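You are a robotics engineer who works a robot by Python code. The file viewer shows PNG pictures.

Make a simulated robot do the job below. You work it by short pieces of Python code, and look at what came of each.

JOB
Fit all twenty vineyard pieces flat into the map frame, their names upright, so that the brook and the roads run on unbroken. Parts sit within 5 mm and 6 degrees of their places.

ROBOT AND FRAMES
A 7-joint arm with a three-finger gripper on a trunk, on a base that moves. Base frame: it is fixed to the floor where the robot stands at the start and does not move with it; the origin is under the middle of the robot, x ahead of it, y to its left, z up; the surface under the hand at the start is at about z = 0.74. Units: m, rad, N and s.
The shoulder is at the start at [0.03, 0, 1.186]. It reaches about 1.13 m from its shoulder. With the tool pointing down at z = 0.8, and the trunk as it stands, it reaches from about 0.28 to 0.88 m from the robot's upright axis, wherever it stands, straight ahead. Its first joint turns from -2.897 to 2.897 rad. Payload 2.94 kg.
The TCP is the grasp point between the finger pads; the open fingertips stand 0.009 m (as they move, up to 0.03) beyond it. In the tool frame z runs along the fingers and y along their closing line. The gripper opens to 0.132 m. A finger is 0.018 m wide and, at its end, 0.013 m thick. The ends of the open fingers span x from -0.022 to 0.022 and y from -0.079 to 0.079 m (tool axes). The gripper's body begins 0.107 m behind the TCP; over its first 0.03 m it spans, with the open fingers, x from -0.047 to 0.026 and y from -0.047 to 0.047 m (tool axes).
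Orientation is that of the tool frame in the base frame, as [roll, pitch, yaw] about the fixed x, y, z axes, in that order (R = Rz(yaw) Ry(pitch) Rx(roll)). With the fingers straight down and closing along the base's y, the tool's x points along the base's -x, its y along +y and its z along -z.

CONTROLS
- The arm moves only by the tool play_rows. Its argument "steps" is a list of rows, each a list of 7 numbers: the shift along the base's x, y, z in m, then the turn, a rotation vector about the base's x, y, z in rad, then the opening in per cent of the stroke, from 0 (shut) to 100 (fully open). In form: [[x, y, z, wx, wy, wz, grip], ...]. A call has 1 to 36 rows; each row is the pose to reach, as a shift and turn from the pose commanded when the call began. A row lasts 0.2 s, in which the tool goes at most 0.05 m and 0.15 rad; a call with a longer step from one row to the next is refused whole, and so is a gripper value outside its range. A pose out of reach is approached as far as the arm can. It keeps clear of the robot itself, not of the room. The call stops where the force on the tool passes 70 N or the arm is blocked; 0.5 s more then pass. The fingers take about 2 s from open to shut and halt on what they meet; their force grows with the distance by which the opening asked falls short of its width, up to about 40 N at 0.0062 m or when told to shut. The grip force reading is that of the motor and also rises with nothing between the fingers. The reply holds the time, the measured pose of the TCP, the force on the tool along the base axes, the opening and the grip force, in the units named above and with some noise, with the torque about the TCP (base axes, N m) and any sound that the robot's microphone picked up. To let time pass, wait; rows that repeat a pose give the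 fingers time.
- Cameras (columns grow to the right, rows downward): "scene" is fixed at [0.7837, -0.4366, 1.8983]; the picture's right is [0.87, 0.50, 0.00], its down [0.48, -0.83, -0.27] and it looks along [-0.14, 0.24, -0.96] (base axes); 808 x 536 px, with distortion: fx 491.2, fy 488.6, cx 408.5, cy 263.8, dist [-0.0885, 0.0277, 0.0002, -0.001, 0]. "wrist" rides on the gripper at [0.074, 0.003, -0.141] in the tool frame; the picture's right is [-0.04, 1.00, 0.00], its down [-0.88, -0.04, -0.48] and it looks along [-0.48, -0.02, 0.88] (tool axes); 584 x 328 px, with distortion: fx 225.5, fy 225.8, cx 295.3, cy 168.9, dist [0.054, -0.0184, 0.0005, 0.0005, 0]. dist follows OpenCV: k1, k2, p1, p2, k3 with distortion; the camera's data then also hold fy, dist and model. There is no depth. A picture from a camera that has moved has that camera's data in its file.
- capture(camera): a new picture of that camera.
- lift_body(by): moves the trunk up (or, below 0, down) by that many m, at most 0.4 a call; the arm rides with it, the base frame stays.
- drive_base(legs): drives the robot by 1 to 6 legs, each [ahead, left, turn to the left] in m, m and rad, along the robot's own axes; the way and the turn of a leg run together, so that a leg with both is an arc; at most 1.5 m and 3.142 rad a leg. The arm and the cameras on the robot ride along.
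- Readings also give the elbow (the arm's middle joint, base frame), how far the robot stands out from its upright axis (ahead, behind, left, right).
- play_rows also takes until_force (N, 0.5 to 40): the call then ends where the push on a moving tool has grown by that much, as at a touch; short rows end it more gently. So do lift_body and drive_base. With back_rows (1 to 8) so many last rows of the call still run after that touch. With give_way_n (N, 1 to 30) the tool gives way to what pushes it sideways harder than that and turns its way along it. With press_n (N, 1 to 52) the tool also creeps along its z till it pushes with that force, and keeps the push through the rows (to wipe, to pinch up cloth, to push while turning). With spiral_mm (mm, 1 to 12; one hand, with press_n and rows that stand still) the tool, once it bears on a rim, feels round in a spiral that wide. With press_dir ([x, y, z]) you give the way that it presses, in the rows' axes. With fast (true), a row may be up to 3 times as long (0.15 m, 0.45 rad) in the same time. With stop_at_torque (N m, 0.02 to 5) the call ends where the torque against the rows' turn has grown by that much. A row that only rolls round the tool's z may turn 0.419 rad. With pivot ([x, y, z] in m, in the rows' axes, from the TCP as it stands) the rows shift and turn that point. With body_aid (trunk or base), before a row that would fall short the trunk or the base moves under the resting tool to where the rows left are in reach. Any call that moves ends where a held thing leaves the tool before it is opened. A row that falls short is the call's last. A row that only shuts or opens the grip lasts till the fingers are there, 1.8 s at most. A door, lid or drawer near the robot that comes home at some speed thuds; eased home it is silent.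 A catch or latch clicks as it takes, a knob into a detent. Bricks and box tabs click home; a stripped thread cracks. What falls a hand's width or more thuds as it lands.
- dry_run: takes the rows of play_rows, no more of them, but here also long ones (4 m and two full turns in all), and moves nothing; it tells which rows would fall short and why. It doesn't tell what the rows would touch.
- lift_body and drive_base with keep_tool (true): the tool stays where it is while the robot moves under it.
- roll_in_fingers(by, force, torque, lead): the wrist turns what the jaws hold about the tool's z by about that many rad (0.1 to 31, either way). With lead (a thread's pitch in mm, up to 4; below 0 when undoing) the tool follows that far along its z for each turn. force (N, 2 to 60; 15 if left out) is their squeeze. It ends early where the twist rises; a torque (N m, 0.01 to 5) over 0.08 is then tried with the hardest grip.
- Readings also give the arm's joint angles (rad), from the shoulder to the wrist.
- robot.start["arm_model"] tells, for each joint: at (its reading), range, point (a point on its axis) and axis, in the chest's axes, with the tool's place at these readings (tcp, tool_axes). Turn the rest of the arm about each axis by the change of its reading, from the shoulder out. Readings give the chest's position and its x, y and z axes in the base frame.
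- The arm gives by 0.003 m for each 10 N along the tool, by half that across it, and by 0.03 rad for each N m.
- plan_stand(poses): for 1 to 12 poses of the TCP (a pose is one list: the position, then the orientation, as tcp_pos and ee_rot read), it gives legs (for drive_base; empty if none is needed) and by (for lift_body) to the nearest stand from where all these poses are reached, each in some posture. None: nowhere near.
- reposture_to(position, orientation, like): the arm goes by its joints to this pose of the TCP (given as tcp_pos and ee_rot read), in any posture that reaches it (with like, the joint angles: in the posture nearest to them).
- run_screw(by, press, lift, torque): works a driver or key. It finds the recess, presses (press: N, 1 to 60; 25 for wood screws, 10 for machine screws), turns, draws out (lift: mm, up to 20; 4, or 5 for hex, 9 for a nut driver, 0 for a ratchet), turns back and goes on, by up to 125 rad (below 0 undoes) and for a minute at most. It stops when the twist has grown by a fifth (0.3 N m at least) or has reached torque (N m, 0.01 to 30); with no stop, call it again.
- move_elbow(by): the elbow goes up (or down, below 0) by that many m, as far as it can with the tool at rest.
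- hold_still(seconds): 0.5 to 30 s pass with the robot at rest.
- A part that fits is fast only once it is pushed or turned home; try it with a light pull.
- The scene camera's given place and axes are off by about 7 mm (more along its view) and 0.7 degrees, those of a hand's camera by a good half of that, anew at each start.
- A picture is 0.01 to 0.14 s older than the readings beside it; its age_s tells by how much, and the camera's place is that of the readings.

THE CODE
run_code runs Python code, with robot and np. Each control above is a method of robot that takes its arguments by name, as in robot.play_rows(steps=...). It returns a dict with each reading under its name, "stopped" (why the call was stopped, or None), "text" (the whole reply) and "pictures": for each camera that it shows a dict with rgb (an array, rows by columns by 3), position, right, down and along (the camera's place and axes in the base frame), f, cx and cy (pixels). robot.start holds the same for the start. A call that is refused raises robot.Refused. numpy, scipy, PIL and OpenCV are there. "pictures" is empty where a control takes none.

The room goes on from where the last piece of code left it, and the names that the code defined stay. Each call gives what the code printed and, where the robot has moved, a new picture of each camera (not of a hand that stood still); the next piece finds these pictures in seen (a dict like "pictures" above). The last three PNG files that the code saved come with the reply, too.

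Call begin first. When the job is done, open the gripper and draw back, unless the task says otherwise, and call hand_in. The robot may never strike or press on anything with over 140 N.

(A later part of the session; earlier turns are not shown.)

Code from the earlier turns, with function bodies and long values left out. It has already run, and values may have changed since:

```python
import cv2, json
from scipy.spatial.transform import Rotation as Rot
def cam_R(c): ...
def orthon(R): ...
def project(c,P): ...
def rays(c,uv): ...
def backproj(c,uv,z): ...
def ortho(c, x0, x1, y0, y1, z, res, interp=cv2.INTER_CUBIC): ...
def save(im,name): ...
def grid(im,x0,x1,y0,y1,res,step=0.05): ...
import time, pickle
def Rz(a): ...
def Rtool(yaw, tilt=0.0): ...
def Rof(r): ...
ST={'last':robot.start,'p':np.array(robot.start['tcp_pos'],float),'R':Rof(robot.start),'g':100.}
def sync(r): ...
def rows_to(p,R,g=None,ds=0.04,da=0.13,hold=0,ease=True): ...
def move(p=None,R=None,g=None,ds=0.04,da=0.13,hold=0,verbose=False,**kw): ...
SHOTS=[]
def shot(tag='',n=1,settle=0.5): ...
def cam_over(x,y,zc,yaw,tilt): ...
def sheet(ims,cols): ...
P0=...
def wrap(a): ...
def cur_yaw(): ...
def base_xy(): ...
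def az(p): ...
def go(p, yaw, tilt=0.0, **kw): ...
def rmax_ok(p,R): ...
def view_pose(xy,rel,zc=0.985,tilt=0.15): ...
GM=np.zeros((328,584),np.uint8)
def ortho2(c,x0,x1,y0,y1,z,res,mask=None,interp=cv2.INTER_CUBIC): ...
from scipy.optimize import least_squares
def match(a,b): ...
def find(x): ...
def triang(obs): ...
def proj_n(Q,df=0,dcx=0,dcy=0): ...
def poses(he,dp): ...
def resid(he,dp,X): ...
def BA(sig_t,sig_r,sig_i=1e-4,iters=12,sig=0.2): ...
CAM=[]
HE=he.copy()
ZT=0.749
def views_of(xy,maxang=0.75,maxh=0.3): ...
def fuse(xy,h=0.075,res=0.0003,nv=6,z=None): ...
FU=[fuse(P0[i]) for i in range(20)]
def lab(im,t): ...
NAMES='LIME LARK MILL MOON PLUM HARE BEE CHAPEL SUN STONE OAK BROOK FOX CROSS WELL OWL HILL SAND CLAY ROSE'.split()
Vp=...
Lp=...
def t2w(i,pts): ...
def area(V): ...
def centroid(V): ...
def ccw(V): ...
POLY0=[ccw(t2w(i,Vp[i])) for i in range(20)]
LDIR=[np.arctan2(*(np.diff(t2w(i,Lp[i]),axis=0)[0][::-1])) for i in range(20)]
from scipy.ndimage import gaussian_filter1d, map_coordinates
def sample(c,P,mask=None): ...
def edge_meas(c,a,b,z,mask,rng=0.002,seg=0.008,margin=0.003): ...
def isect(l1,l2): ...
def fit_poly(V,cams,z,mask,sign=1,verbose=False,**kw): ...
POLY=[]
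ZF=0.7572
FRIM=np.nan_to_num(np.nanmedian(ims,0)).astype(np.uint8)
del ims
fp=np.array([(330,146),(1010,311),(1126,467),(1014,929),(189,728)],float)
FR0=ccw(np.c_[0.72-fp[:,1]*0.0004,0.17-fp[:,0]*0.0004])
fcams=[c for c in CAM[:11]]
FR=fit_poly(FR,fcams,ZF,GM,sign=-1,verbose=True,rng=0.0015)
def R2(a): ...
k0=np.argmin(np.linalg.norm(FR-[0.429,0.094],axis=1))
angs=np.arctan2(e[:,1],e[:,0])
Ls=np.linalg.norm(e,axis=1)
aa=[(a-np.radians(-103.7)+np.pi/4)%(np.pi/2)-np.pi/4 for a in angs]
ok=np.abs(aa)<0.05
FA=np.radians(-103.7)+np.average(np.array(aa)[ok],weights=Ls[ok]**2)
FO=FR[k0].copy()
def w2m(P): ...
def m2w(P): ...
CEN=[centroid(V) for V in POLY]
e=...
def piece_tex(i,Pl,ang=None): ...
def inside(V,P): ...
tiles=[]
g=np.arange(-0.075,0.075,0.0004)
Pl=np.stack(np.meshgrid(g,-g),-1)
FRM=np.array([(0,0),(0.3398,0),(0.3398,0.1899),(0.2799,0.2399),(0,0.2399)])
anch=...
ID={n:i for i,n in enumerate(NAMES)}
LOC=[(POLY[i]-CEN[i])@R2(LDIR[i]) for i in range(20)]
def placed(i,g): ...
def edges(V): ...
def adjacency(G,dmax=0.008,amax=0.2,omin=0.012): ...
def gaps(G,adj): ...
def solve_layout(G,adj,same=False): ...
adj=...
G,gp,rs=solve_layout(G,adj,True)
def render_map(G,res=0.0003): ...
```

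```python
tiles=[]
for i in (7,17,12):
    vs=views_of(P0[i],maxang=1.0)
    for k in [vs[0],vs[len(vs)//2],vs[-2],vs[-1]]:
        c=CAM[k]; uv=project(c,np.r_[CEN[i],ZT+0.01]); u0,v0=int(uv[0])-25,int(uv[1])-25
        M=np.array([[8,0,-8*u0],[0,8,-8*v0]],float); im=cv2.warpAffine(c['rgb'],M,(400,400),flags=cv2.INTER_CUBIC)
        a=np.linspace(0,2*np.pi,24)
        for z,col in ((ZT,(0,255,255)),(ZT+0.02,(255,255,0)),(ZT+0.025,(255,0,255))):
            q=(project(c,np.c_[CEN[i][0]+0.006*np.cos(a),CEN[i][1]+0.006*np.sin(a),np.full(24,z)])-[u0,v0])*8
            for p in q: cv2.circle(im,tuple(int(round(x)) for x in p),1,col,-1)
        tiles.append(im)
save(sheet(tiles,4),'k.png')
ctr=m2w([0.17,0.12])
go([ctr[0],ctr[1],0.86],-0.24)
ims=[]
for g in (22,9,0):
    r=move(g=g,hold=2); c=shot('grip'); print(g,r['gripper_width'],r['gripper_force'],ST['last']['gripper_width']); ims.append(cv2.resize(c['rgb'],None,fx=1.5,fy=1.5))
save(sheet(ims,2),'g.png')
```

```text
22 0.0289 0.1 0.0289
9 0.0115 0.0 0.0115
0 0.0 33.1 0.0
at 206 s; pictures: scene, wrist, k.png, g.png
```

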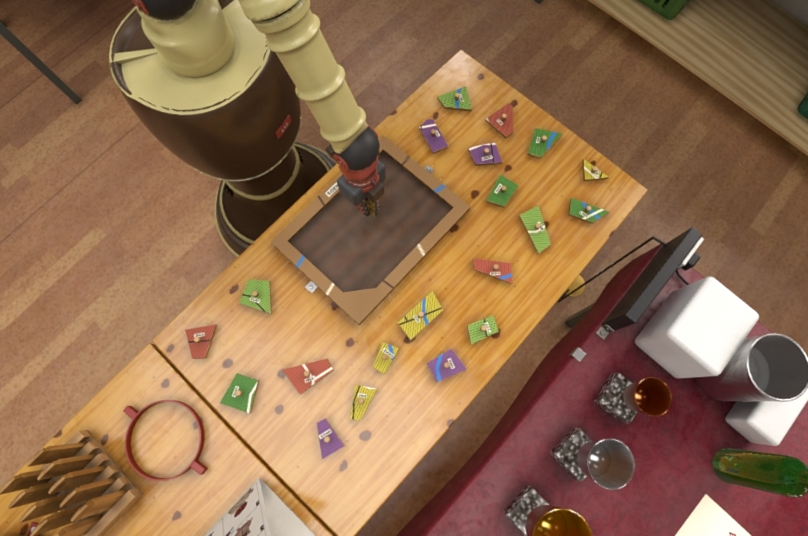

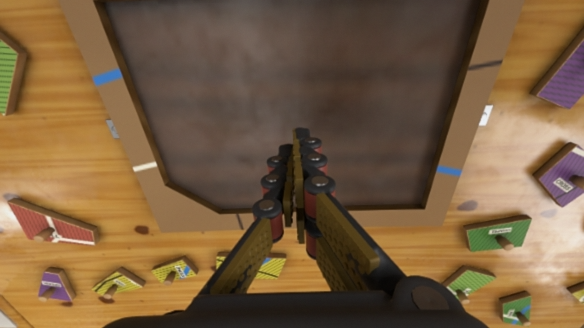

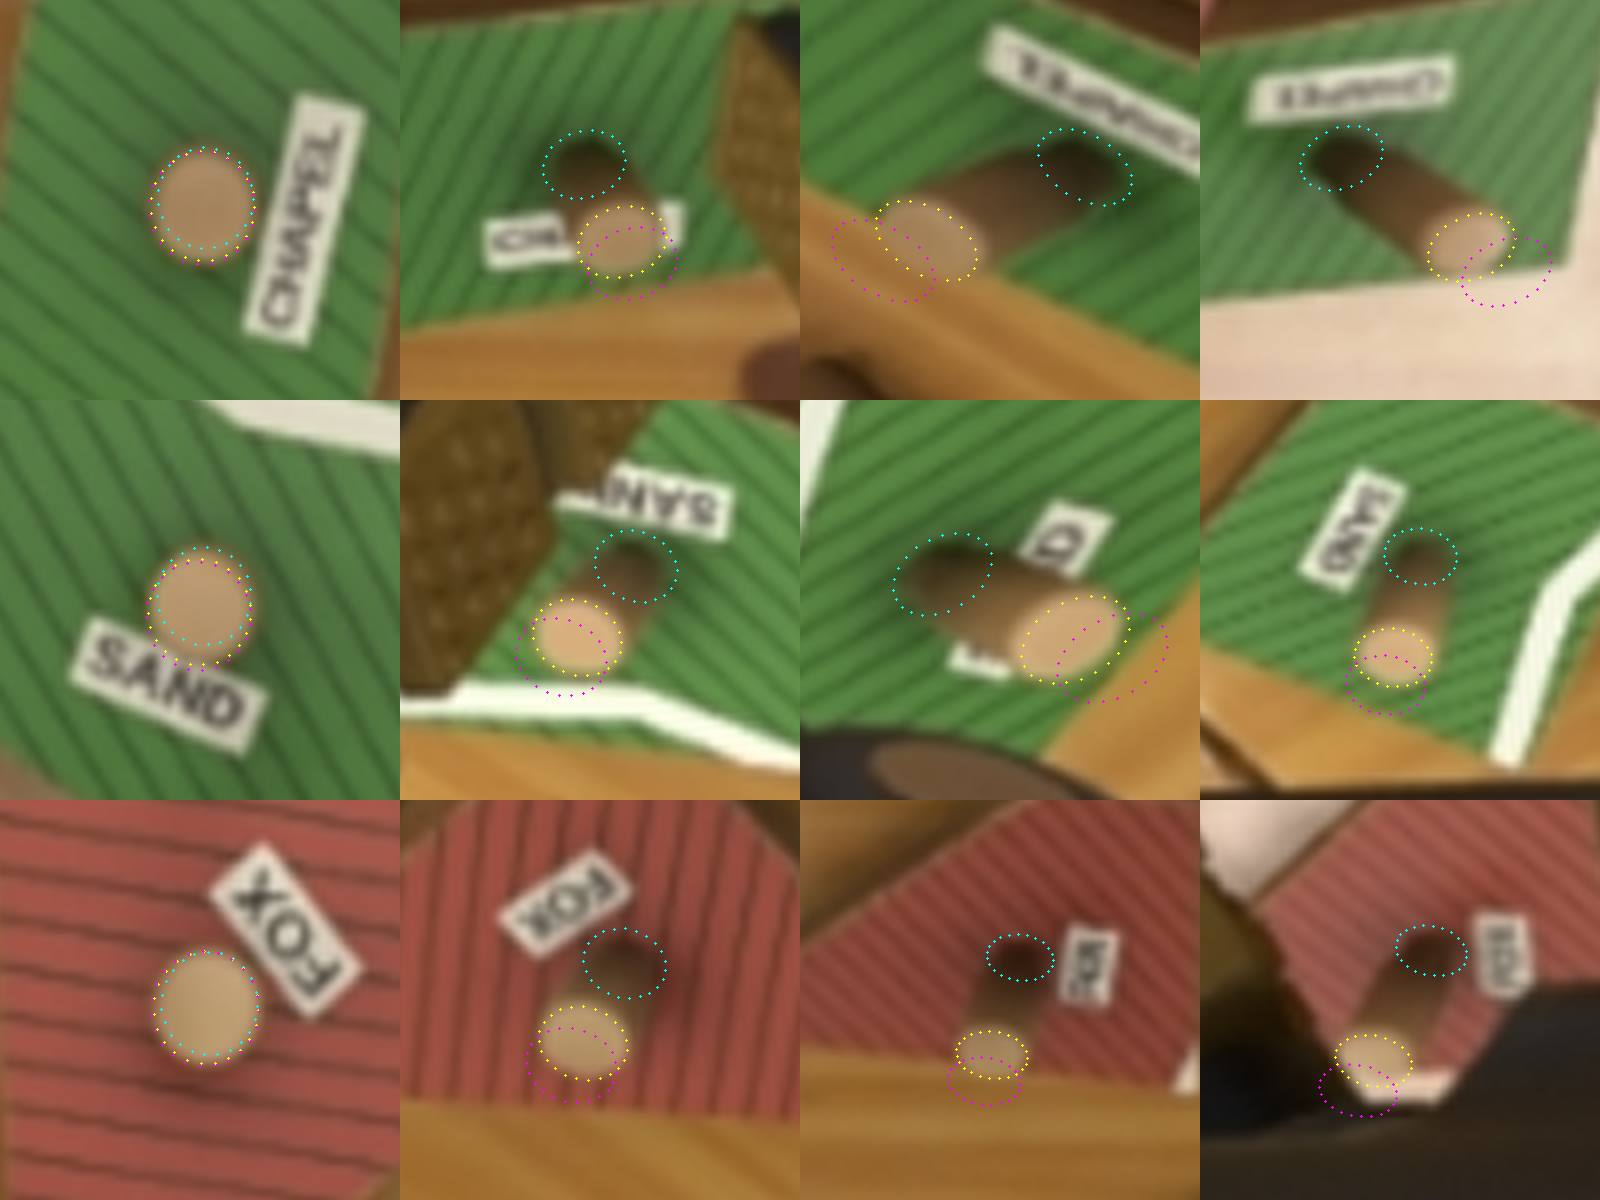

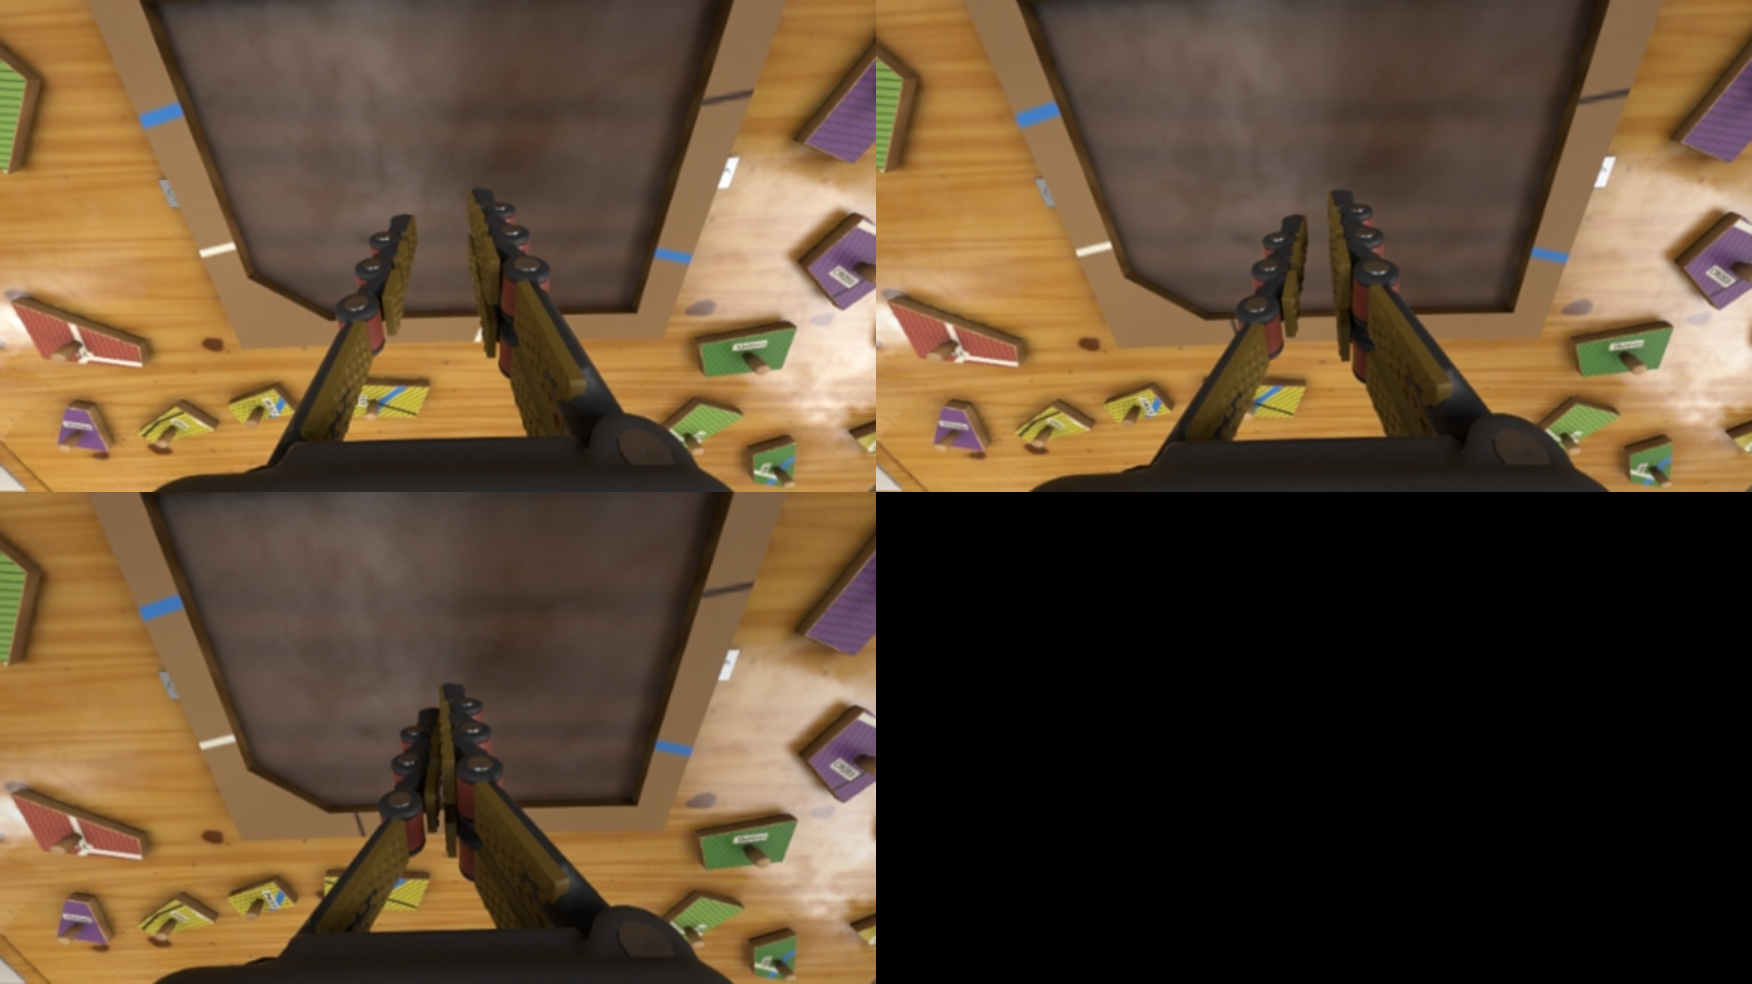

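```python
def touch(dz,f=2.0,step=0.001):
    n=int(np.ceil(dz/step)); n=min(n,36)
    rows=[[0,0,-dz*(k+1)/n,0,0,0,float(ST['g'])] for k in range(n)]
    r=robot.play_rows(steps=rows,until_force=f); ST['last']=r
    if r['stopped']: sync(r)
    else: ST['p']=ST['p']+[0,0,-dz]
    return r
move(g=9,hold=1)
move([ctr[0],ctr[1],0.785],Rtool(-0.24))
r=touch(0.03); print(r['text'])
r=robot.hold_still(seconds=0.5); print(r['tcp_pos'],r['mean force'])
move([ctr[0],ctr[1],0.85],Rtool(-0.24))
move([0.50,-0.38,0.85],Rtool(-0.24))
move([0.50,-0.38,0.778],Rtool(-0.24))
r=touch(0.03); print(r['text'])
r=robot.hold_still(seconds=0.5); print(r['tcp_pos'],r['mean force'])
move([0.50,-0.38,0.778],Rtool(-0.24),g=22,hold=3)
r=touch(0.03); print(r['stopped'])
r=robot.hold_still(seconds=0.5); print(r['tcp_pos'],r['mean force'])
move([0.50,-0.38,0.85],Rtool(-0.24))
```

```text
time_s: 210.5
tcp_pos: [0.5032, -0.097, 0.7773]
ee_rot: [-3.138, 0.001, 2.904]
force: [-0.5, 0.3, 0.6]
ft_torque: [0.01, 0.0, 0.02]
gripper_width: 0.0121
gripper_force: 0.1
joint angles: [0.202, 0.459, 0.792, 1.611, -0.012, 0.274, 0.047]
elbow: [0.351, -0.0663, 1.4333]
joints allow a turn about the tool's z of: [2.967, -2.967]
trunk travel left (down, up): [-0.265, 0.275]
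robot x, y, heading: [0.0026, -0.0022, 0.001]
stands out: [0.559, 0.27, 0.273, 0.27]
chest position: [0.0054, -0.0014, 1.201]
chest axes: [[1.0, 0.0, -0.0048], [0.0, 1.0, 0.0], [0.0048, 0.0, 1.0]]
stopped in row 12: the force on the tool changed by as much as was asked; the commanded pose now lies on the row's line, as far along as the tool got
[0.503, -0.0969, 0.7773] [-0.02, -0.3, 0.23]
time_s: 218.2
tcp_pos: [0.5002, -0.3802, 0.7679]
ee_rot: [3.139, -0.002, 2.895]
force: [0.2, -0.3, -0.2]
ft_torque: [0.0, 0.0, 0.0]
gripper_width: 0.0121
gripper_force: 0.1
joint angles: [0.682, 0.691, 0.646, 1.314, 0.005, 0.489, -0.442]
elbow: [0.3167, -0.2346, 1.3862]
joints allow a turn about the tool's z of: [3.316, -2.443]
trunk travel left (down, up): [-0.265, 0.275]
robot x, y, heading: [0.0026, -0.0022, 0.001]
stands out: [0.567, 0.27, 0.27, 0.446]
chest position: [0.0061, -0.0026, 1.1995]
chest axes: [[1.0, 0.0, -0.0046], [0.0, 1.0, 0.0024], [0.0046, -0.0024, 1.0]]
stopped in row 10: the force on the tool changed by as much as was asked; the commanded pose now lies on the row's line, as far along as the tool got
[0.5003, -0.3803, 0.768] [-0.13, -0.37, 0.16]
stopped in row 11: the force on the tool changed by as much as was asked; the commanded pose now lies on the row's line, as far along as the tool got
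[0.4998, -0.3803, 0.7688] [-0.2, -0.06, -0.08]
at 224 s; pictures: scene, wrist
```

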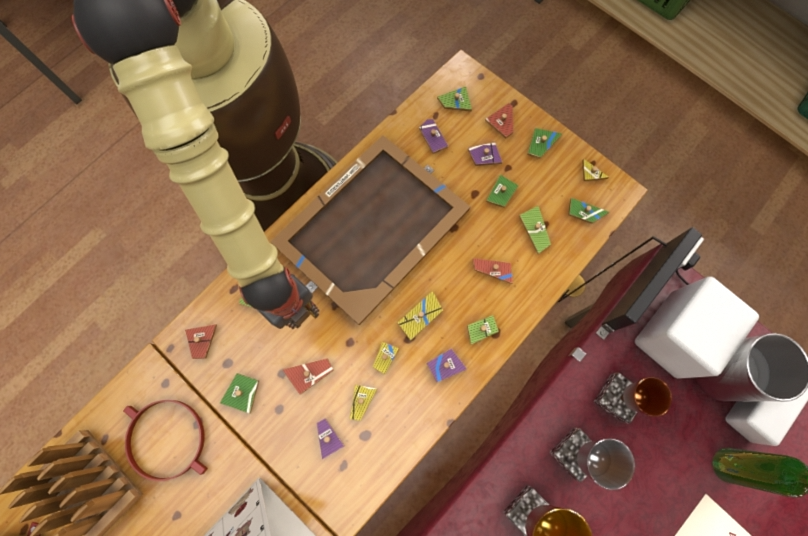

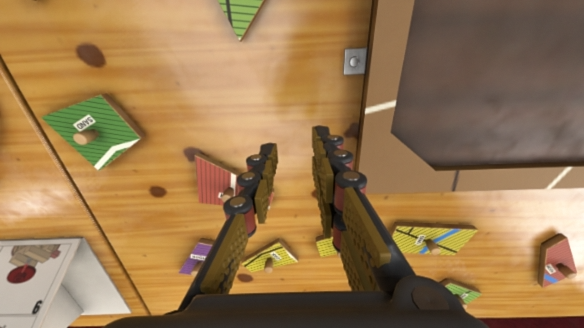

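```python
# group edges into cut lines
par={}
for i,a,j,b,lo,hi in adj: par[find((i,a))]=find((j,b))
grp={}
for i in range(21):
    for a in range(len(LOC[i]) if i<20 else 5): grp.setdefault(find((i,a)),[]).append((i,a))
grp=list(grp.values())
def gline(g):
    pts=np.concatenate([[placed(i,G[i])[a],placed(i,G[i])[(a+1)%len(LOC[i])]] for i,a in g if i<20]); m=pts.mean(0); t=np.linalg.svd(pts-m)[2][0]; return m,t,pts
for g in grp:
    m,t,pts=gline(g); s=(pts-m)@t
    print([NAMES[i] if i<20 else 'F' for i,a in g],round(np.degrees(np.arctan2(t[1],t[0]))%180,1),np.round((m+s.min()*t)*1000),np.round((m+s.max()*t)*1000))
```

```text
['LIME', 'LARK'] 13.9 [130.  92.] [70. 77.]
['LIME', 'LARK', 'OWL', 'CLAY'] 113.9 [ 51. 119.] [96. 16.]
['LIME', 'LARK', 'WELL', 'OWL', 'ROSE'] 66.1 [90.  1.] [154. 144.]
['LARK', 'HARE', 'STONE', 'WELL', 'HILL', 'CLAY'] 13.1 [190. 152.] [  1. 108.]
['MILL', 'PLUM', 'SUN', 'BROOK', 'CROSS', 'WELL', 'HILL'] 96.0 [181. 239.] [206.   1.]
['MILL', 'CHAPEL', 'OAK', 'BROOK', 'FOX', 'F'] 0.0 [279. 239.] [  1. 239.]
['MILL', 'CHAPEL', 'STONE', 'HILL'] 103.9 [ 72. 239.] [ 99. 132.]
['MILL', 'HILL'] 170.7 [ 82. 200.] [187. 183.]
['MOON', 'SUN', 'CROSS', 'SAND'] 170.5 [339.  89.] [195. 113.]
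['MOON', 'BEE', 'SUN'] 95.9 [248. 104.] [258.   1.]
['MOON', 'BEE'] 156.5 [251.  75.] [339.  36.]
['MOON', 'BEE', 'FOX', 'SAND', 'F'] 90.0 [339.   1.] [339. 188.]
['PLUM', 'WELL', 'ROSE'] 172.6 [199.  66.] [124.  76.]
['PLUM', 'ROSE'] 99.3 [154.  72.] [165.   1.]
['PLUM', 'BEE', 'SUN', 'OWL', 'ROSE', 'F'] 180.0 [1. 1.] [339.   1.]
['HARE', 'STONE'] 97.5 [ 59. 122.] [ 50. 188.]
['HARE', 'CHAPEL', 'STONE'] 5.6 [ 83. 192.] [  1. 184.]
['HARE', 'CHAPEL', 'OWL', 'CLAY', 'F'] 90.0 [  1. 239.] [1. 1.]
['OAK', 'FOX', 'CROSS', 'SAND'] 90.2 [263. 239.] [264. 101.]
['OAK', 'BROOK'] 70.1 [238. 239.] [211. 164.]
['OAK', 'BROOK', 'CROSS'] 178.5 [189. 165.] [263. 163.]
['FOX', 'SAND'] 5.6 [264. 155.] [339. 162.]
['FOX', 'F'] 139.6 [339. 188.] [279. 239.]
['OWL', 'CLAY'] 179.9 [83. 45.] [ 1. 46.]
at 224 s; pictures: none, as the robot has not moved
```

```python
L0=[];E2L={}
for k,g in enumerate(grp):
    fe=[a for i,a in g if i==20]
    if fe:
        V=FRM[::-1]; p,q=V[fe[0]],V[(fe[0]+1)%5]; t=(q-p)/np.linalg.norm(q-p); m=p
    else: m,t,_=gline(g)
    n=np.array([t[1],-t[0]]); L0.append((np.arctan2(n[1],n[0]),m,bool(fe)))
    for i,a in g:
        if i<20: E2L[i,a]=(k,np.sign((G[i,:2]-m)@n))
def lines_of(x):
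    out=[]
    for k,(a,m,fx) in enumerate(L0):
        da,do=(0,0) if fx else x[62+2*k:64+2*k]; n=np.array([np.cos(a+da),np.sin(a+da)]); out.append((n,n@m+do,x[61] if fx else x[60]))
    return out
def f(x):
    Ls=lines_of(x); Gx=x[:60].reshape(20,3); r=[]
    for (i,a),(k,s) in E2L.items():
        V=placed(i,Gx[i]); n,o,d=Ls[k]; p,q=V[a],V[(a+1)%len(V)]; w=np.sqrt(min(np.linalg.norm(q-p),0.06)/0.06)
        r+=[w*(s*(n@(p+(q-p)*fr)-o)-d)*1000 for fr in (0.15,0.85)]
    return np.r_[r,x[62:]*1e-2,(x[60]-x[61])*3000]
s=least_squares(f,np.r_[G.ravel(),0.0006,0.0006,np.zeros(2*len(L0))]); print(s.x[60:62]*1000,s.fun.std(),np.abs(s.fun).max())
G1=s.x[:60].reshape(20,3); Ls=lines_of(s.x)
MP=[];TG=[];SHAPE=[];POSE={}
for i in range(20):
    ls=[]
    for a in range(len(LOC[i])):
        k,sg=E2L[i,a]; n,o,d=Ls[k]; ls.append((n,o+sg*d))
    V=np.array([isect(ls[a-1],ls[a]) for a in range(len(ls))]); c=centroid(V); MP.append(V); TG.append(c); SHAPE.append(V-c)
    th=LDIR[i]-G1[i,2]; xy=CEN[i]+R2(th)@(c-G1[i,:2]); POSE[i]=np.r_[xy,th]
TG=np.array(TG)
print(np.c_[np.arange(20),TG*1000,[np.linalg.norm(POSE[i][:2]-CEN[i])*1000 for i in range(20)],[np.degrees(wrap(FA-POSE[i][2])) for i in range(20)]].round(1))
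RES=0.0005
def sdist(V,P):
    d=np.full(P.shape[:-1],np.inf)
    for a,b in edges(V):
        t=(b-a)/np.linalg.norm(b-a); d=np.minimum(d,-t[1]*(P[...,0]-a[0])+t[0]*(P[...,1]-a[1]))
    return d
def T3(p,z): 
    T=np.eye(4); T[:3,:3]=Rz(p[2]); T[:3,3]=[p[0],p[1],z]; return T
def ap(T,P): return P@T[:3,:3].T+T[:3,3]
def xy0(P,z=0.): return np.concatenate([P,np.full(P.shape[:-1]+(1,),z)],-1)
_a=np.linspace(0,2*np.pi,16,endpoint=False)
KNOB=np.array([(0.0068*np.cos(a),0.0068*np.sin(a),z) for z in (0,0.0205) for a in _a])
def hull_mask(m,c,P,grow=1):
    uv=project(c,P)
    if (uv<-5000).any(): return
    h=cv2.convexHull((uv*16).astype(np.int32)); cv2.fillConvexPoly(m,h,255,shift=4)
    if grow: cv2.polylines(m,[h],True,255,2*grow+1,shift=4)
def body_pts(i): return np.r_[xy0(SHAPE[i]),xy0(SHAPE[i],-0.012)]
def mblur(a,m,s):
    mf=m.astype(np.float32); den=cv2.GaussianBlur(mf,(0,0),s)+1e-6
    return cv2.GaussianBlur(a*mf[...,None],(0,0),s)/den[...,None]
def hp(a,m,s=6): return (a-mblur(a,m,s))*m[...,None]
def mkgrid(lo,hi,res): return np.stack(np.meshgrid(np.arange(lo[0],hi[0],res),np.arange(hi[1],lo[1],-res)),-1)
OBJ={}
for i in range(20):
    P=mkgrid(SHAPE[i].min(0)-0.003,SHAPE[i].max(0)+0.003,RES); OBJ[i]=dict(P=xy0(P),sd=sdist(SHAPE[i],P),res=RES); OBJ[i]['M']=(OBJ[i]['sd']>0.0015)&(np.linalg.norm(P,axis=-1)>0.0075)
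def terms(o,T,c,mask,extra=None,ref=None,dbg=False):
    # normal equations for a twist (dt, dw about ref) of the object, in world axes
    Pw=ap(T,o['P']); v,ok=sample(c,Pw,mask); m=ok&o['M']
    if extra is not None: m&=extra
    if m.sum()<150: return None
    s=0.003/o['res']; I=hp(v,m,s); Tm=hp(o['T'],m,s)
    al=(I*Tm).sum()/(Tm*Tm).sum(); ncc=(I*Tm).sum()/np.sqrt((Tm*Tm).sum()*(I*I).sum()); al=max(al,0.3)
    r=(I-al*Tm)[m]
    gy,gx=np.gradient(v,axis=(0,1)); gx=(0.5*(gx+al*o['gx']))[m]/o['res']; gy=-(0.5*(gy+al*o['gy']))[m]/o['res']
    X=Pw[m]; d=X-c['position']; ex,ey,n=T[:3,0],T[:3,1],T[:3,2]; dn=d@n
    ax=ex[None]-((d@ex)/dn)[:,None]*n; ay=ey[None]-((d@ey)/dn)[:,None]*n
    Xr=X-(T[:3,3] if ref is None else ref)
    Jx=np.c_[ax,np.cross(Xr,ax)]; Jy=np.c_[ay,np.cross(Xr,ay)]
    e=np.linalg.norm(r,axis=1); sg=max(np.sqrt(np.mean(np.minimum(e,0.15)**2)),0.01)
    dist=np.linalg.norm(d,axis=1); px=dist/225*np.sqrt(dist/np.abs(dn))
    w=1/(1+(e/(2*sg))**2)/sg**2*(o['res']/px)**2*0.03
    a=(gx*gx).sum(1)*w; b=(gx*gy).sum(1)*w; cc=(gy*gy).sum(1)*w
    H=(Jx*a[:,None]).T@Jx+(Jy*cc[:,None]).T@Jy; Bm=(Jx*b[:,None]).T@Jy; H+=Bm+Bm.T
    g=Jx.T@((gx*r).sum(1)*w)+Jy.T@((gy*r).sum(1)*w)
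    return H,g,ncc,int(m.sum())
def twist(T,x,ref):
    D=np.eye(4); D[:3,:3]=Rot.from_rotvec(x[3:]).as_matrix(); D[:3,3]=ref-D[:3,:3]@ref+x[:3]; return D@T
def set_tex(o,Tx): o['T']=Tx.astype(np.float32); o['gy'],o['gx']=np.gradient(o['T'],axis=(0,1))
def build_tex(i,views,iters=2):
    # views: list of (camera, mask, T)
    o=OBJ[i]; Ts=[v[2] for v in views]; ms=[]
    for c,gm,T in views:
        m=gm.copy(); hull_mask(m,c,ap(T,KNOB)); ms.append(m)
    sh=np.zeros((len(views),3))
    for it in range(iters+1):
        vs=[];ws=[];oks=[]
        for (c,gm,T0),m,s in zip(views,ms,sh):
            T=twist(T0,np.r_[s[0],s[1],0,0,0,s[2]],T0[:3,3]); v,ok=sample(c,ap(T,o['P']),m); d=T[:3,3]-c['position']; px=np.linalg.norm(d)**1.5/abs(d[2])**0.5
            vs.append(v);oks.append(ok);ws.append((0.23/px)**4)
        W=np.array([cv2.GaussianBlur(cv2.erode(k.astype(np.float32),np.ones((3,3))),(0,0),1.5)**2*k*w for k,w in zip(oks,ws)])[...,None]
        base=(np.array(vs)*W).sum(0)/(W.sum(0)+1e-9)
        vs=[v-mblur(v-base,k&o['M'],10)*1.0 for v,k in zip(vs,oks)]
        set_tex(o,(np.array(vs)*W).sum(0)/(W.sum(0)+1e-9)); o['cov']=W.sum(0)[...,0]>0.03
        o['M']=(o['sd']>0.0015)&(np.linalg.norm(o['P'],axis=-1)>0.0075)&(cv2.erode(o['cov'].astype(np.uint8),np.ones((3,3)))>0)
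        if it==iters: break
        for k,((c,gm,T0),m) in enumerate(zip(views,ms)):
            for j in range(2):
                s=sh[k]; t=terms(o,twist(T0,np.r_[s[0],s[1],0,0,0,s[2]],T0[:3,3]),c,m)
                if t is None: continue
                ix=[0,1,5]; Pr=np.diag([1/0.0005**2]*2+[1/0.005**2]); sh[k]-=np.linalg.solve(t[0][np.ix_(ix,ix)]+Pr,t[1][ix]+Pr@s)
        sh-=np.average(sh,0,weights=ws)
    return sh
for i in range(20):
    sh=build_tex(i,[(CAM[k],GM,T3(POSE[i],ZT)) for k in views_of(POSE[i][:2],0.8)[:9]]); print(i,len(sh),np.round(sh.std(0)*1000,2),end='; ')
def show_tex(o): 
    im=(np.clip(o['T'],0,1)*255); im[~o['M']]*=0.5; return cv2.resize(im.astype(np.uint8),None,fx=1.5,fy=1.5)
save(sheet([show_tex(OBJ[i]) for i in range(20)],5),'t.png')
```

```text
[0.6388 0.6286] 0.09227954771491591 0.37667950282133505
[[   0.    98.7   61.3    0.1  154.3]
 [   1.   100.8  110.     0.1  -97.6]
 [   2.   133.6  215.8    0.   115.8]
 [   3.   299.2   74.6    0.  -134.5]
 [   4.   181.    35.     0.1  122.1]
 [   5.    26.7  149.6    0.   114.7]
 [   6.   292.5   29.     0.   -23.9]
 [   7.    37.8  213.3    0.    -8.7]
 [   8.   226.7   54.3    0.   -79.1]
 [   9.    72.5  157.4    0.1   83.2]
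 [  10.   243.7  197.2    0.    55.4]
 [  11.   205.9  207.7    0.    16.7]
 [  12.   295.3  191.6    0.1  -80.2]
 [  13.   229.1  135.7    0.  -147.2]
 [  14.   167.3  104.9    0.1  119.9]
 [  15.    45.5   22.2    0.1  112.2]
 [  16.   133.   166.9    0.  -156. ]
 [  17.   303.9  126.7    0.1  -24.8]
 [  18.    35.1   77.1    0.  -114.8]
 [  19.   132.    31.8    0.    37. ]]
0 5 [0.09 0.1  0.39]; 1 5 [0.05 0.07 0.15]; 2 9 [0.05 0.08 0.51]; 3 9 [0.04 0.08 0.54]; 4 8 [0.06 0.1  0.42]; 5 9 [0.09 0.06 0.74]; 6 9 [0.04 0.06 0.34]; 7 9 [0.04 0.02 0.4 ]; 8 9 [0.06 0.07 0.24]; 9 9 [0.04 0.09 0.33]; 10 9 [0.09 0.12 0.34]; 11 9 [0.12 0.1  0.78]; 12 9 [0.06 0.07 0.81]; 13 9 [0.04 0.03 0.35]; 14 6 [0.03 0.06 0.25]; 15 9 [0.05 0.03 0.39]; 16 9 [0.11 0.06 0.46]; 17 9 [0.12 0.08 0.36]; 18 7 [0.07 0.07 0.24]; 19 5 [0.03 0.07 0.28];
at 224 s; pictures: t.png
```

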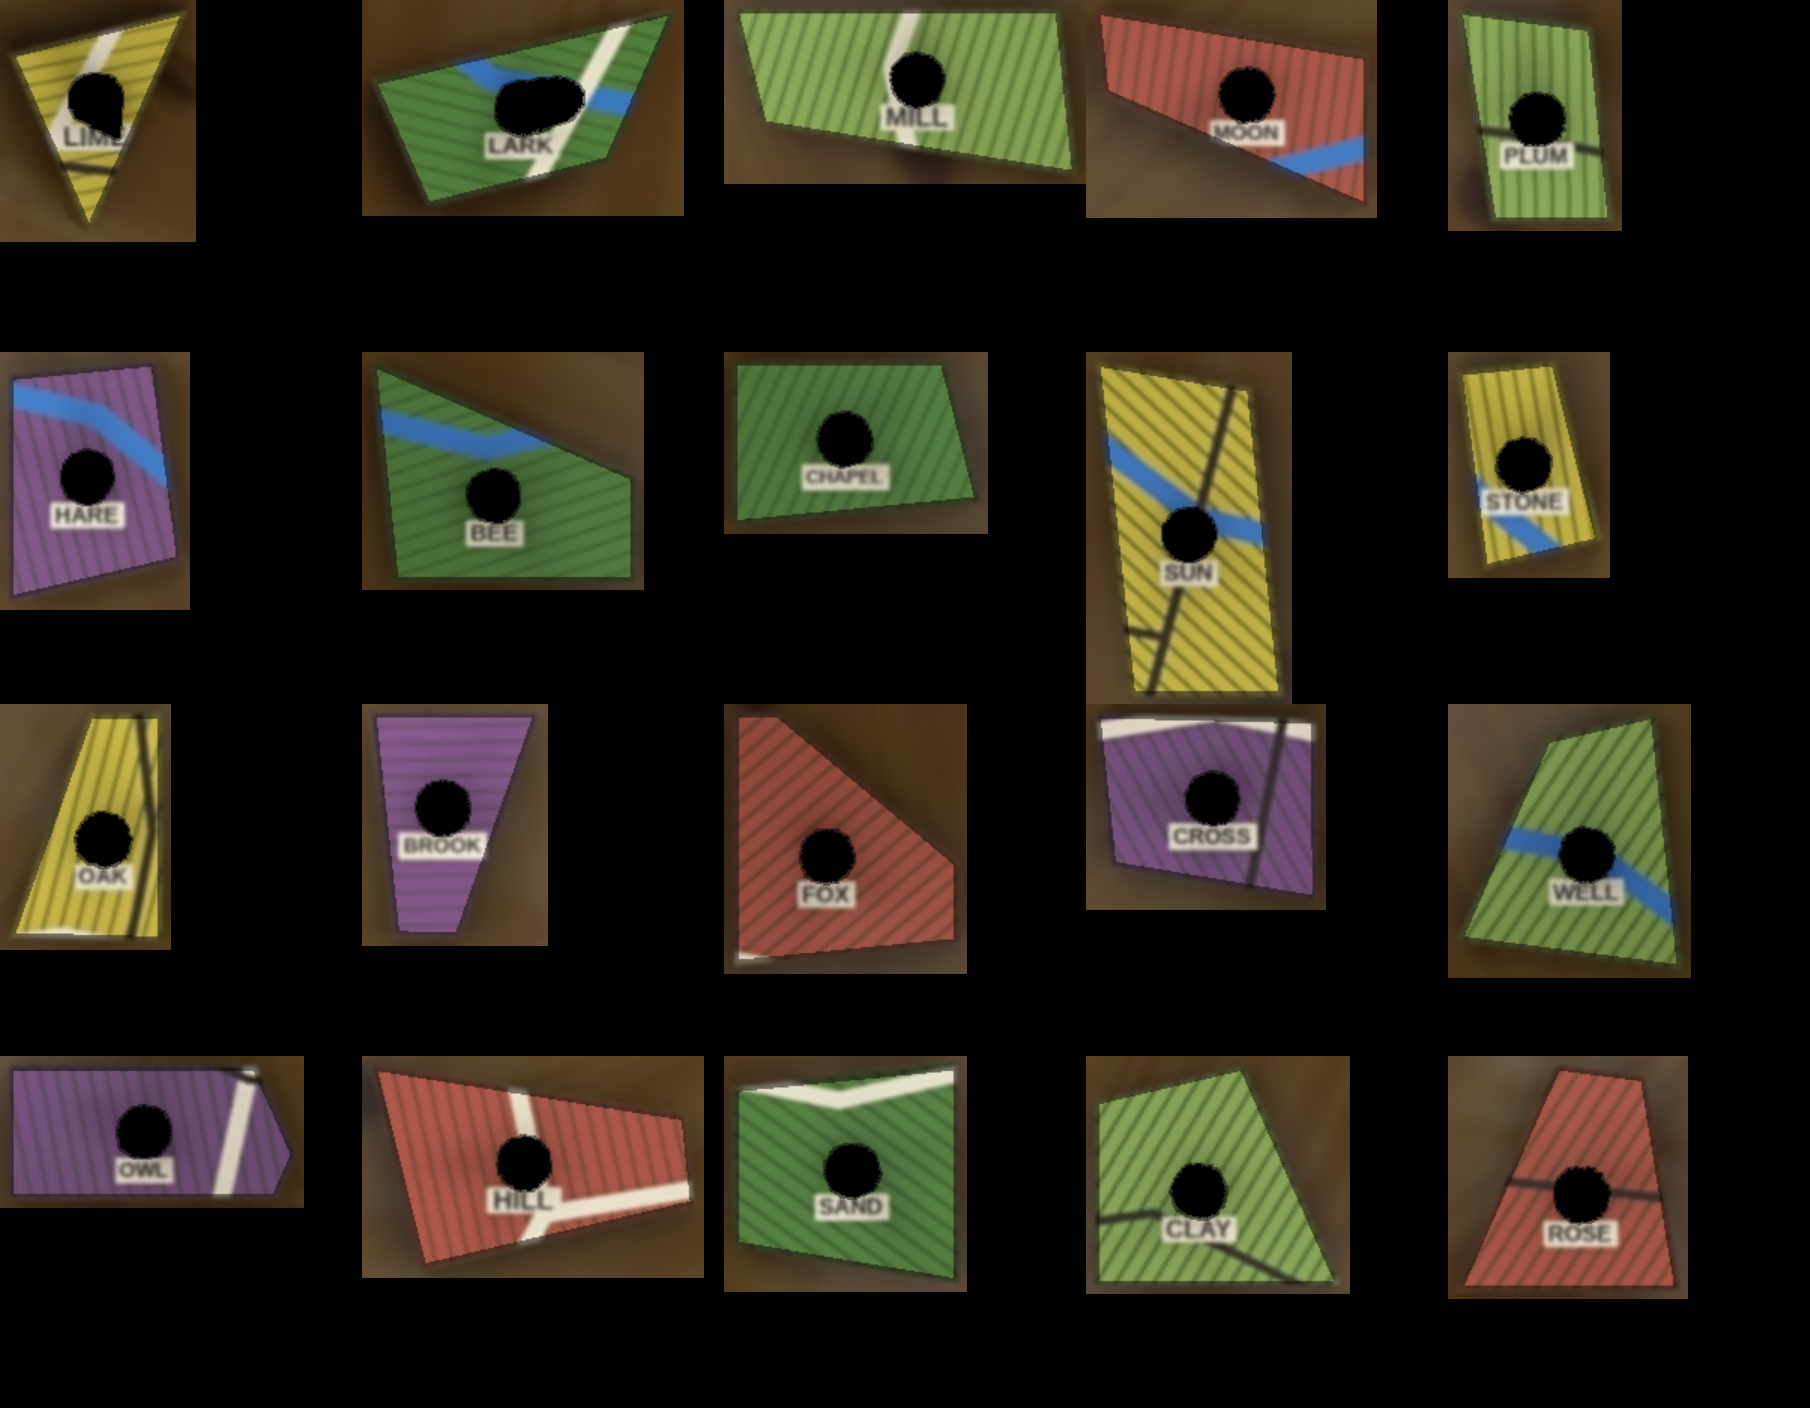

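```python
def fixcam(c):
    d=dict(c); M=orthon(cam_R(c)); d['position']=np.array(c['position'])+M.T@HE[:3]; d['right'],d['down'],d['along']=Rot.from_rotvec(HE[3:6]).as_matrix()@M; return d
def camT(c):
    T=np.eye(4); T[:3,:3]=orthon(cam_R(c)).T; T[:3,3]=c['position']; return T
def withT(c,T):
    d=dict(c); d['position']=T[:3,3].copy(); d['right'],d['down'],d['along']=T[:3,:3].T; return d
move([0.50,-0.30,0.86],Rtool(-0.24),g=100,hold=2)
n0=len(SHOTS)
for (u,v,yaw) in [(0.29,0.02,-0.24),(0.17,0.0,-0.24),(0.05,0.02,-0.24),(0.0,0.12,-0.24),(0.04,0.22,-0.24),(0.17,0.24,-0.24),(0.29,0.21,-0.24),(0.34,0.10,-0.24),(0.3,0.12,-1.8),(0.17,0.12,-1.8),(0.03,0.12,1.33),(0.17,0.12,1.33)]:
    xy=m2w([u,v]); p,R=cam_over(xy[0]-0.02*np.cos(yaw),xy[1]-0.02*np.sin(yaw),0.975,yaw,0.1); go(p,yaw,0.1); shot('fc',n=3)
FCAM=[fixcam(c) for c in SHOTS[n0:]]
P=mkgrid((-0.033,-0.033),(0.373,0.273),0.0006)
FOBJ=dict(P=xy0(P),res=0.0006,sd=sdist(FRM,P))
FOUT=np.array([(-0.03,-0.03),(0.37,-0.03),(0.37,0.27),(-0.03,0.27)])
FOBJ['M0']=(FOBJ['sd']<0.0025)&(sdist(FOUT,P)>0.002); FOBJ['M']=FOBJ['M0'].copy()
ZF=0.7571
TF=T3(np.r_[FO,FA],ZF)
def fuse_frame(cams):
    acc=0;ws=0;L=[]
    for c in cams:
        Pw=ap(TF,FOBJ['P']); v,ok=sample(c,Pw,GM); d=Pw-c['position']; px=np.linalg.norm(d,axis=-1)**1.5/np.abs(d[...,2])**0.5
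        w=(cv2.GaussianBlur(cv2.erode(ok.astype(np.float32),np.ones((9,9))),(0,0),4)**2*ok*(0.23/px)**6)[...,None].astype(np.float32); L.append((v,ok,w)); acc=acc+v*w; ws=ws+w
    base=acc/(ws+1e-12); acc=0
    for v,ok,w in L: acc=acc+(v-mblur((v-base).astype(np.float32),ok&FOBJ['M0'],10))*w
    set_tex(FOBJ,acc/(ws+1e-12))
def reg_frame(c,mask,extra=None,it=4,st=0.001,sr=0.0015):
    T=camT(c); ref=T[:3,3].copy(); x=np.zeros(6); Pr=np.diag([1/st**2]*3+[1/sr**2]*3)
    for k in range(it):
        cc=withT(c,twist(T,x,ref)); t=terms(FOBJ,TF,cc,mask,extra,ref)
        x+=np.linalg.solve(t[0]+Pr,t[1]-Pr@x)
    return withT(c,twist(T,x,ref)),x,t
t0=time.time()
fuse_frame(CAM[:11])
for rep in range(2):
    F2=[]
    for c in FCAM:
        cc,x,t=reg_frame(c,GM); F2.append(cc)
        if rep: print(np.round(x*1000,2),round(t[2],3))
    F1=[reg_frame(c,GM,it=2)[0] for c in CAM[:11]]
    fuse_frame(F2+F1)
print(time.time()-t0)
V=fit_poly(FR,F2+F1,ZF,GM,sign=-1,verbose=True,rng=0.0015); print(w2m(V)*1000)
save(show_tex(FOBJ),'t.png')
```

```text
[-0.39  0.26 -0.74 -0.66 -0.92  1.29] 0.969
[-0.45  0.   -1.07 -0.1  -1.2   1.97] 0.976
[ 0.16  0.54  0.13  0.14 -0.68 -0.02] 0.978
[ 0.28 -0.55  0.13  1.01 -0.15  1.55] 0.969
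[-0.36  0.65 -1.   -0.4   0.64  0.04] 0.986
[-1.05  0.27 -0.53  1.1   0.24  0.6 ] 0.978
[-0.16  0.33 -0.45 -0.45 -0.02 -0.12] 0.984
[-0.25  0.1   0.91 -0.39 -0.21 -0.88] 0.978
[ 0.11  0.18  0.09  0.99  0.44 -0.38] 0.985
[ 0.78 -0.69  0.58  0.3   0.39  0.34] 0.98
[ 0.11 -0.55  0.21 -0.17  0.26 -0.88] 0.993
[-0.42 -0.01  0.68  0.94  0.51  1.4 ] 0.979
32.895742893218994
0.29(117:0.10|336:-0.18) 0.20(0:0.00|289:-0.04) 0.18(0:0.00|123:-0.04) 0.10(0:0.00|558:-0.04) 0.13(23:0.09|309:-0.06)
[[ -0.1692  -0.4054]
 [340.0001  -0.0528]
 [339.9243 190.0758]
 [280.0018 240.0325]
 [ -0.0378 239.9945]]
at 261 s; pictures: scene, wrist, t.png
```

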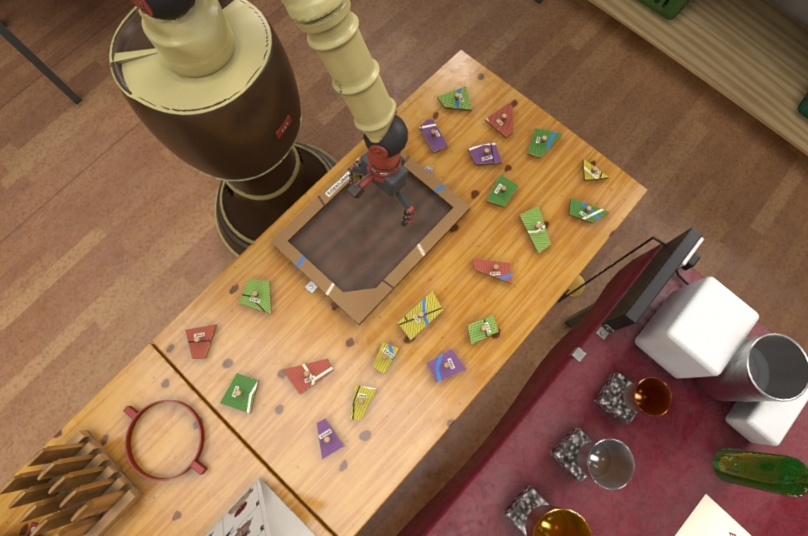

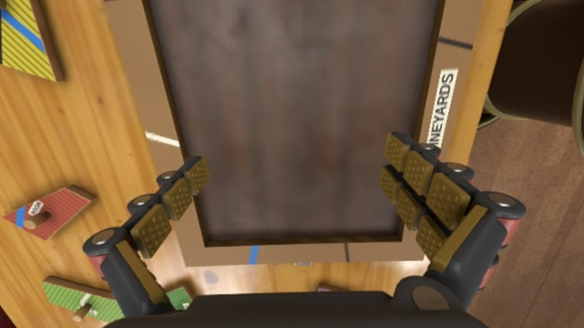

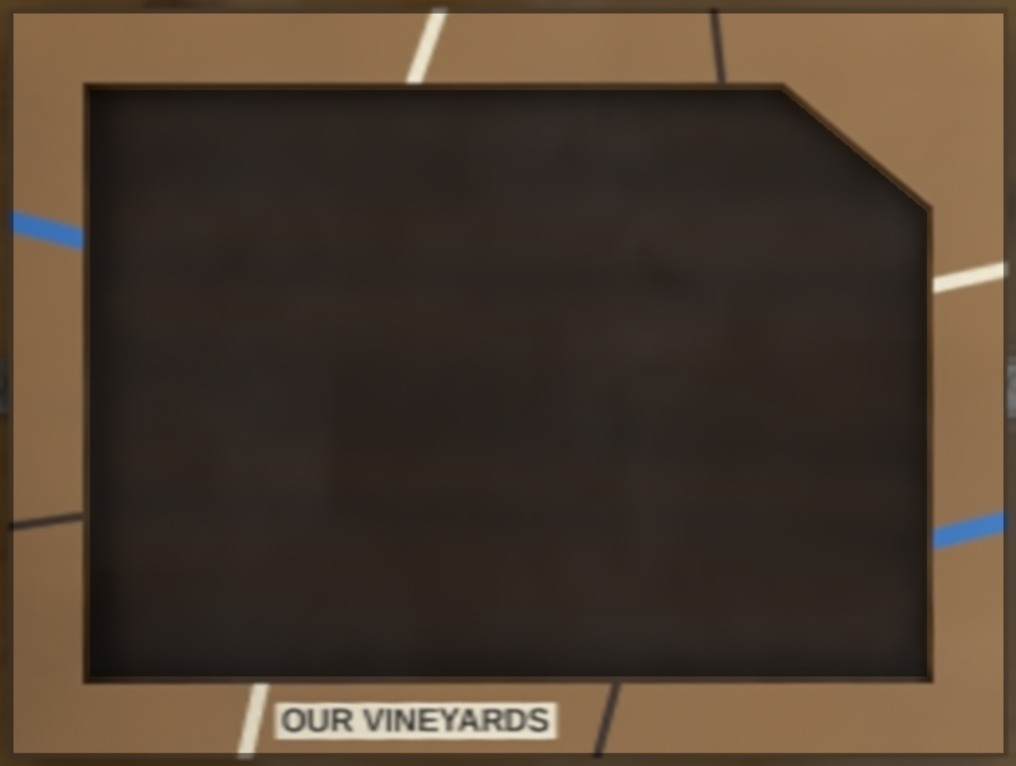

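```python
ims=[]
for c in (F2[0],F2[1],F2[2],CAM[29]):
    im,ok=ortho2(c,0.25,0.5,-0.4,0.5,0.737,0.0007)
    n=np.array([np.cos(FA+np.pi/2),np.sin(FA+np.pi/2)]); t=np.array([-n[1],n[0]])
    for d,col in ((0.32,(0,255,0)),(0.34,(0,255,255))):
        a=n*d-t;b=n*d+t; cv2.line(im,(int((0.5-a[1])/0.0007),int((0.5-a[0])/0.0007)),(int((0.5-b[1])/0.0007),int((0.5-b[0])/0.0007)),col,1)
    ims.append(im)
save(sheet(ims,1),'e.png')
NV,TV=n,t
print([(NAMES[i],np.round([POSE[i][:2]@n,POSE[i][:2]@t],3)) for i in range(20)])
print(robot.plan_stand(poses=[[float(POSE[i][0]),float(POSE[i][1]),0.783,3.1416,0,3.1416] for i in (2,4,5,6,11,19)]))
```

```text
[('LIME', array([0.833, 0.519])), ('LARK', array([0.886, 0.418])), ('MILL', array([0.82 , 0.295])), ('MOON', array([0.811, 0.143])), ('PLUM', array([0.884, 0.011])), ('HARE', array([ 0.876, -0.11 ])), ('BEE', array([0.682, 0.5  ])), ('CHAPEL', array([0.695, 0.315])), ('SUN', array([ 0.756, -0.062])), ('STONE', array([ 0.761, -0.19 ])), ('OAK', array([ 0.788, -0.298])), ('BROOK', array([ 0.791, -0.407])), ('FOX', array([0.564, 0.48 ])), ('CROSS', array([0.595, 0.368])), ('WELL', array([0.43 , 0.444])), ('OWL', array([0.458, 0.316])), ('HILL', array([ 0.658, -0.337])), ('SAND', array([ 0.575, -0.472])), ('CLAY', array([ 0.436, -0.29 ])), ('ROSE', array([ 0.415, -0.457]))]
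{'stopped': None, 'text': 'legs: [[0.225, 0.0, 0.0]]\nby: 0.1', 'legs': [[0.225, 0.0, 0.0]], 'by': 0.1, 'pictures': {}}
at 261 s; pictures: scene, wrist, e.png
```

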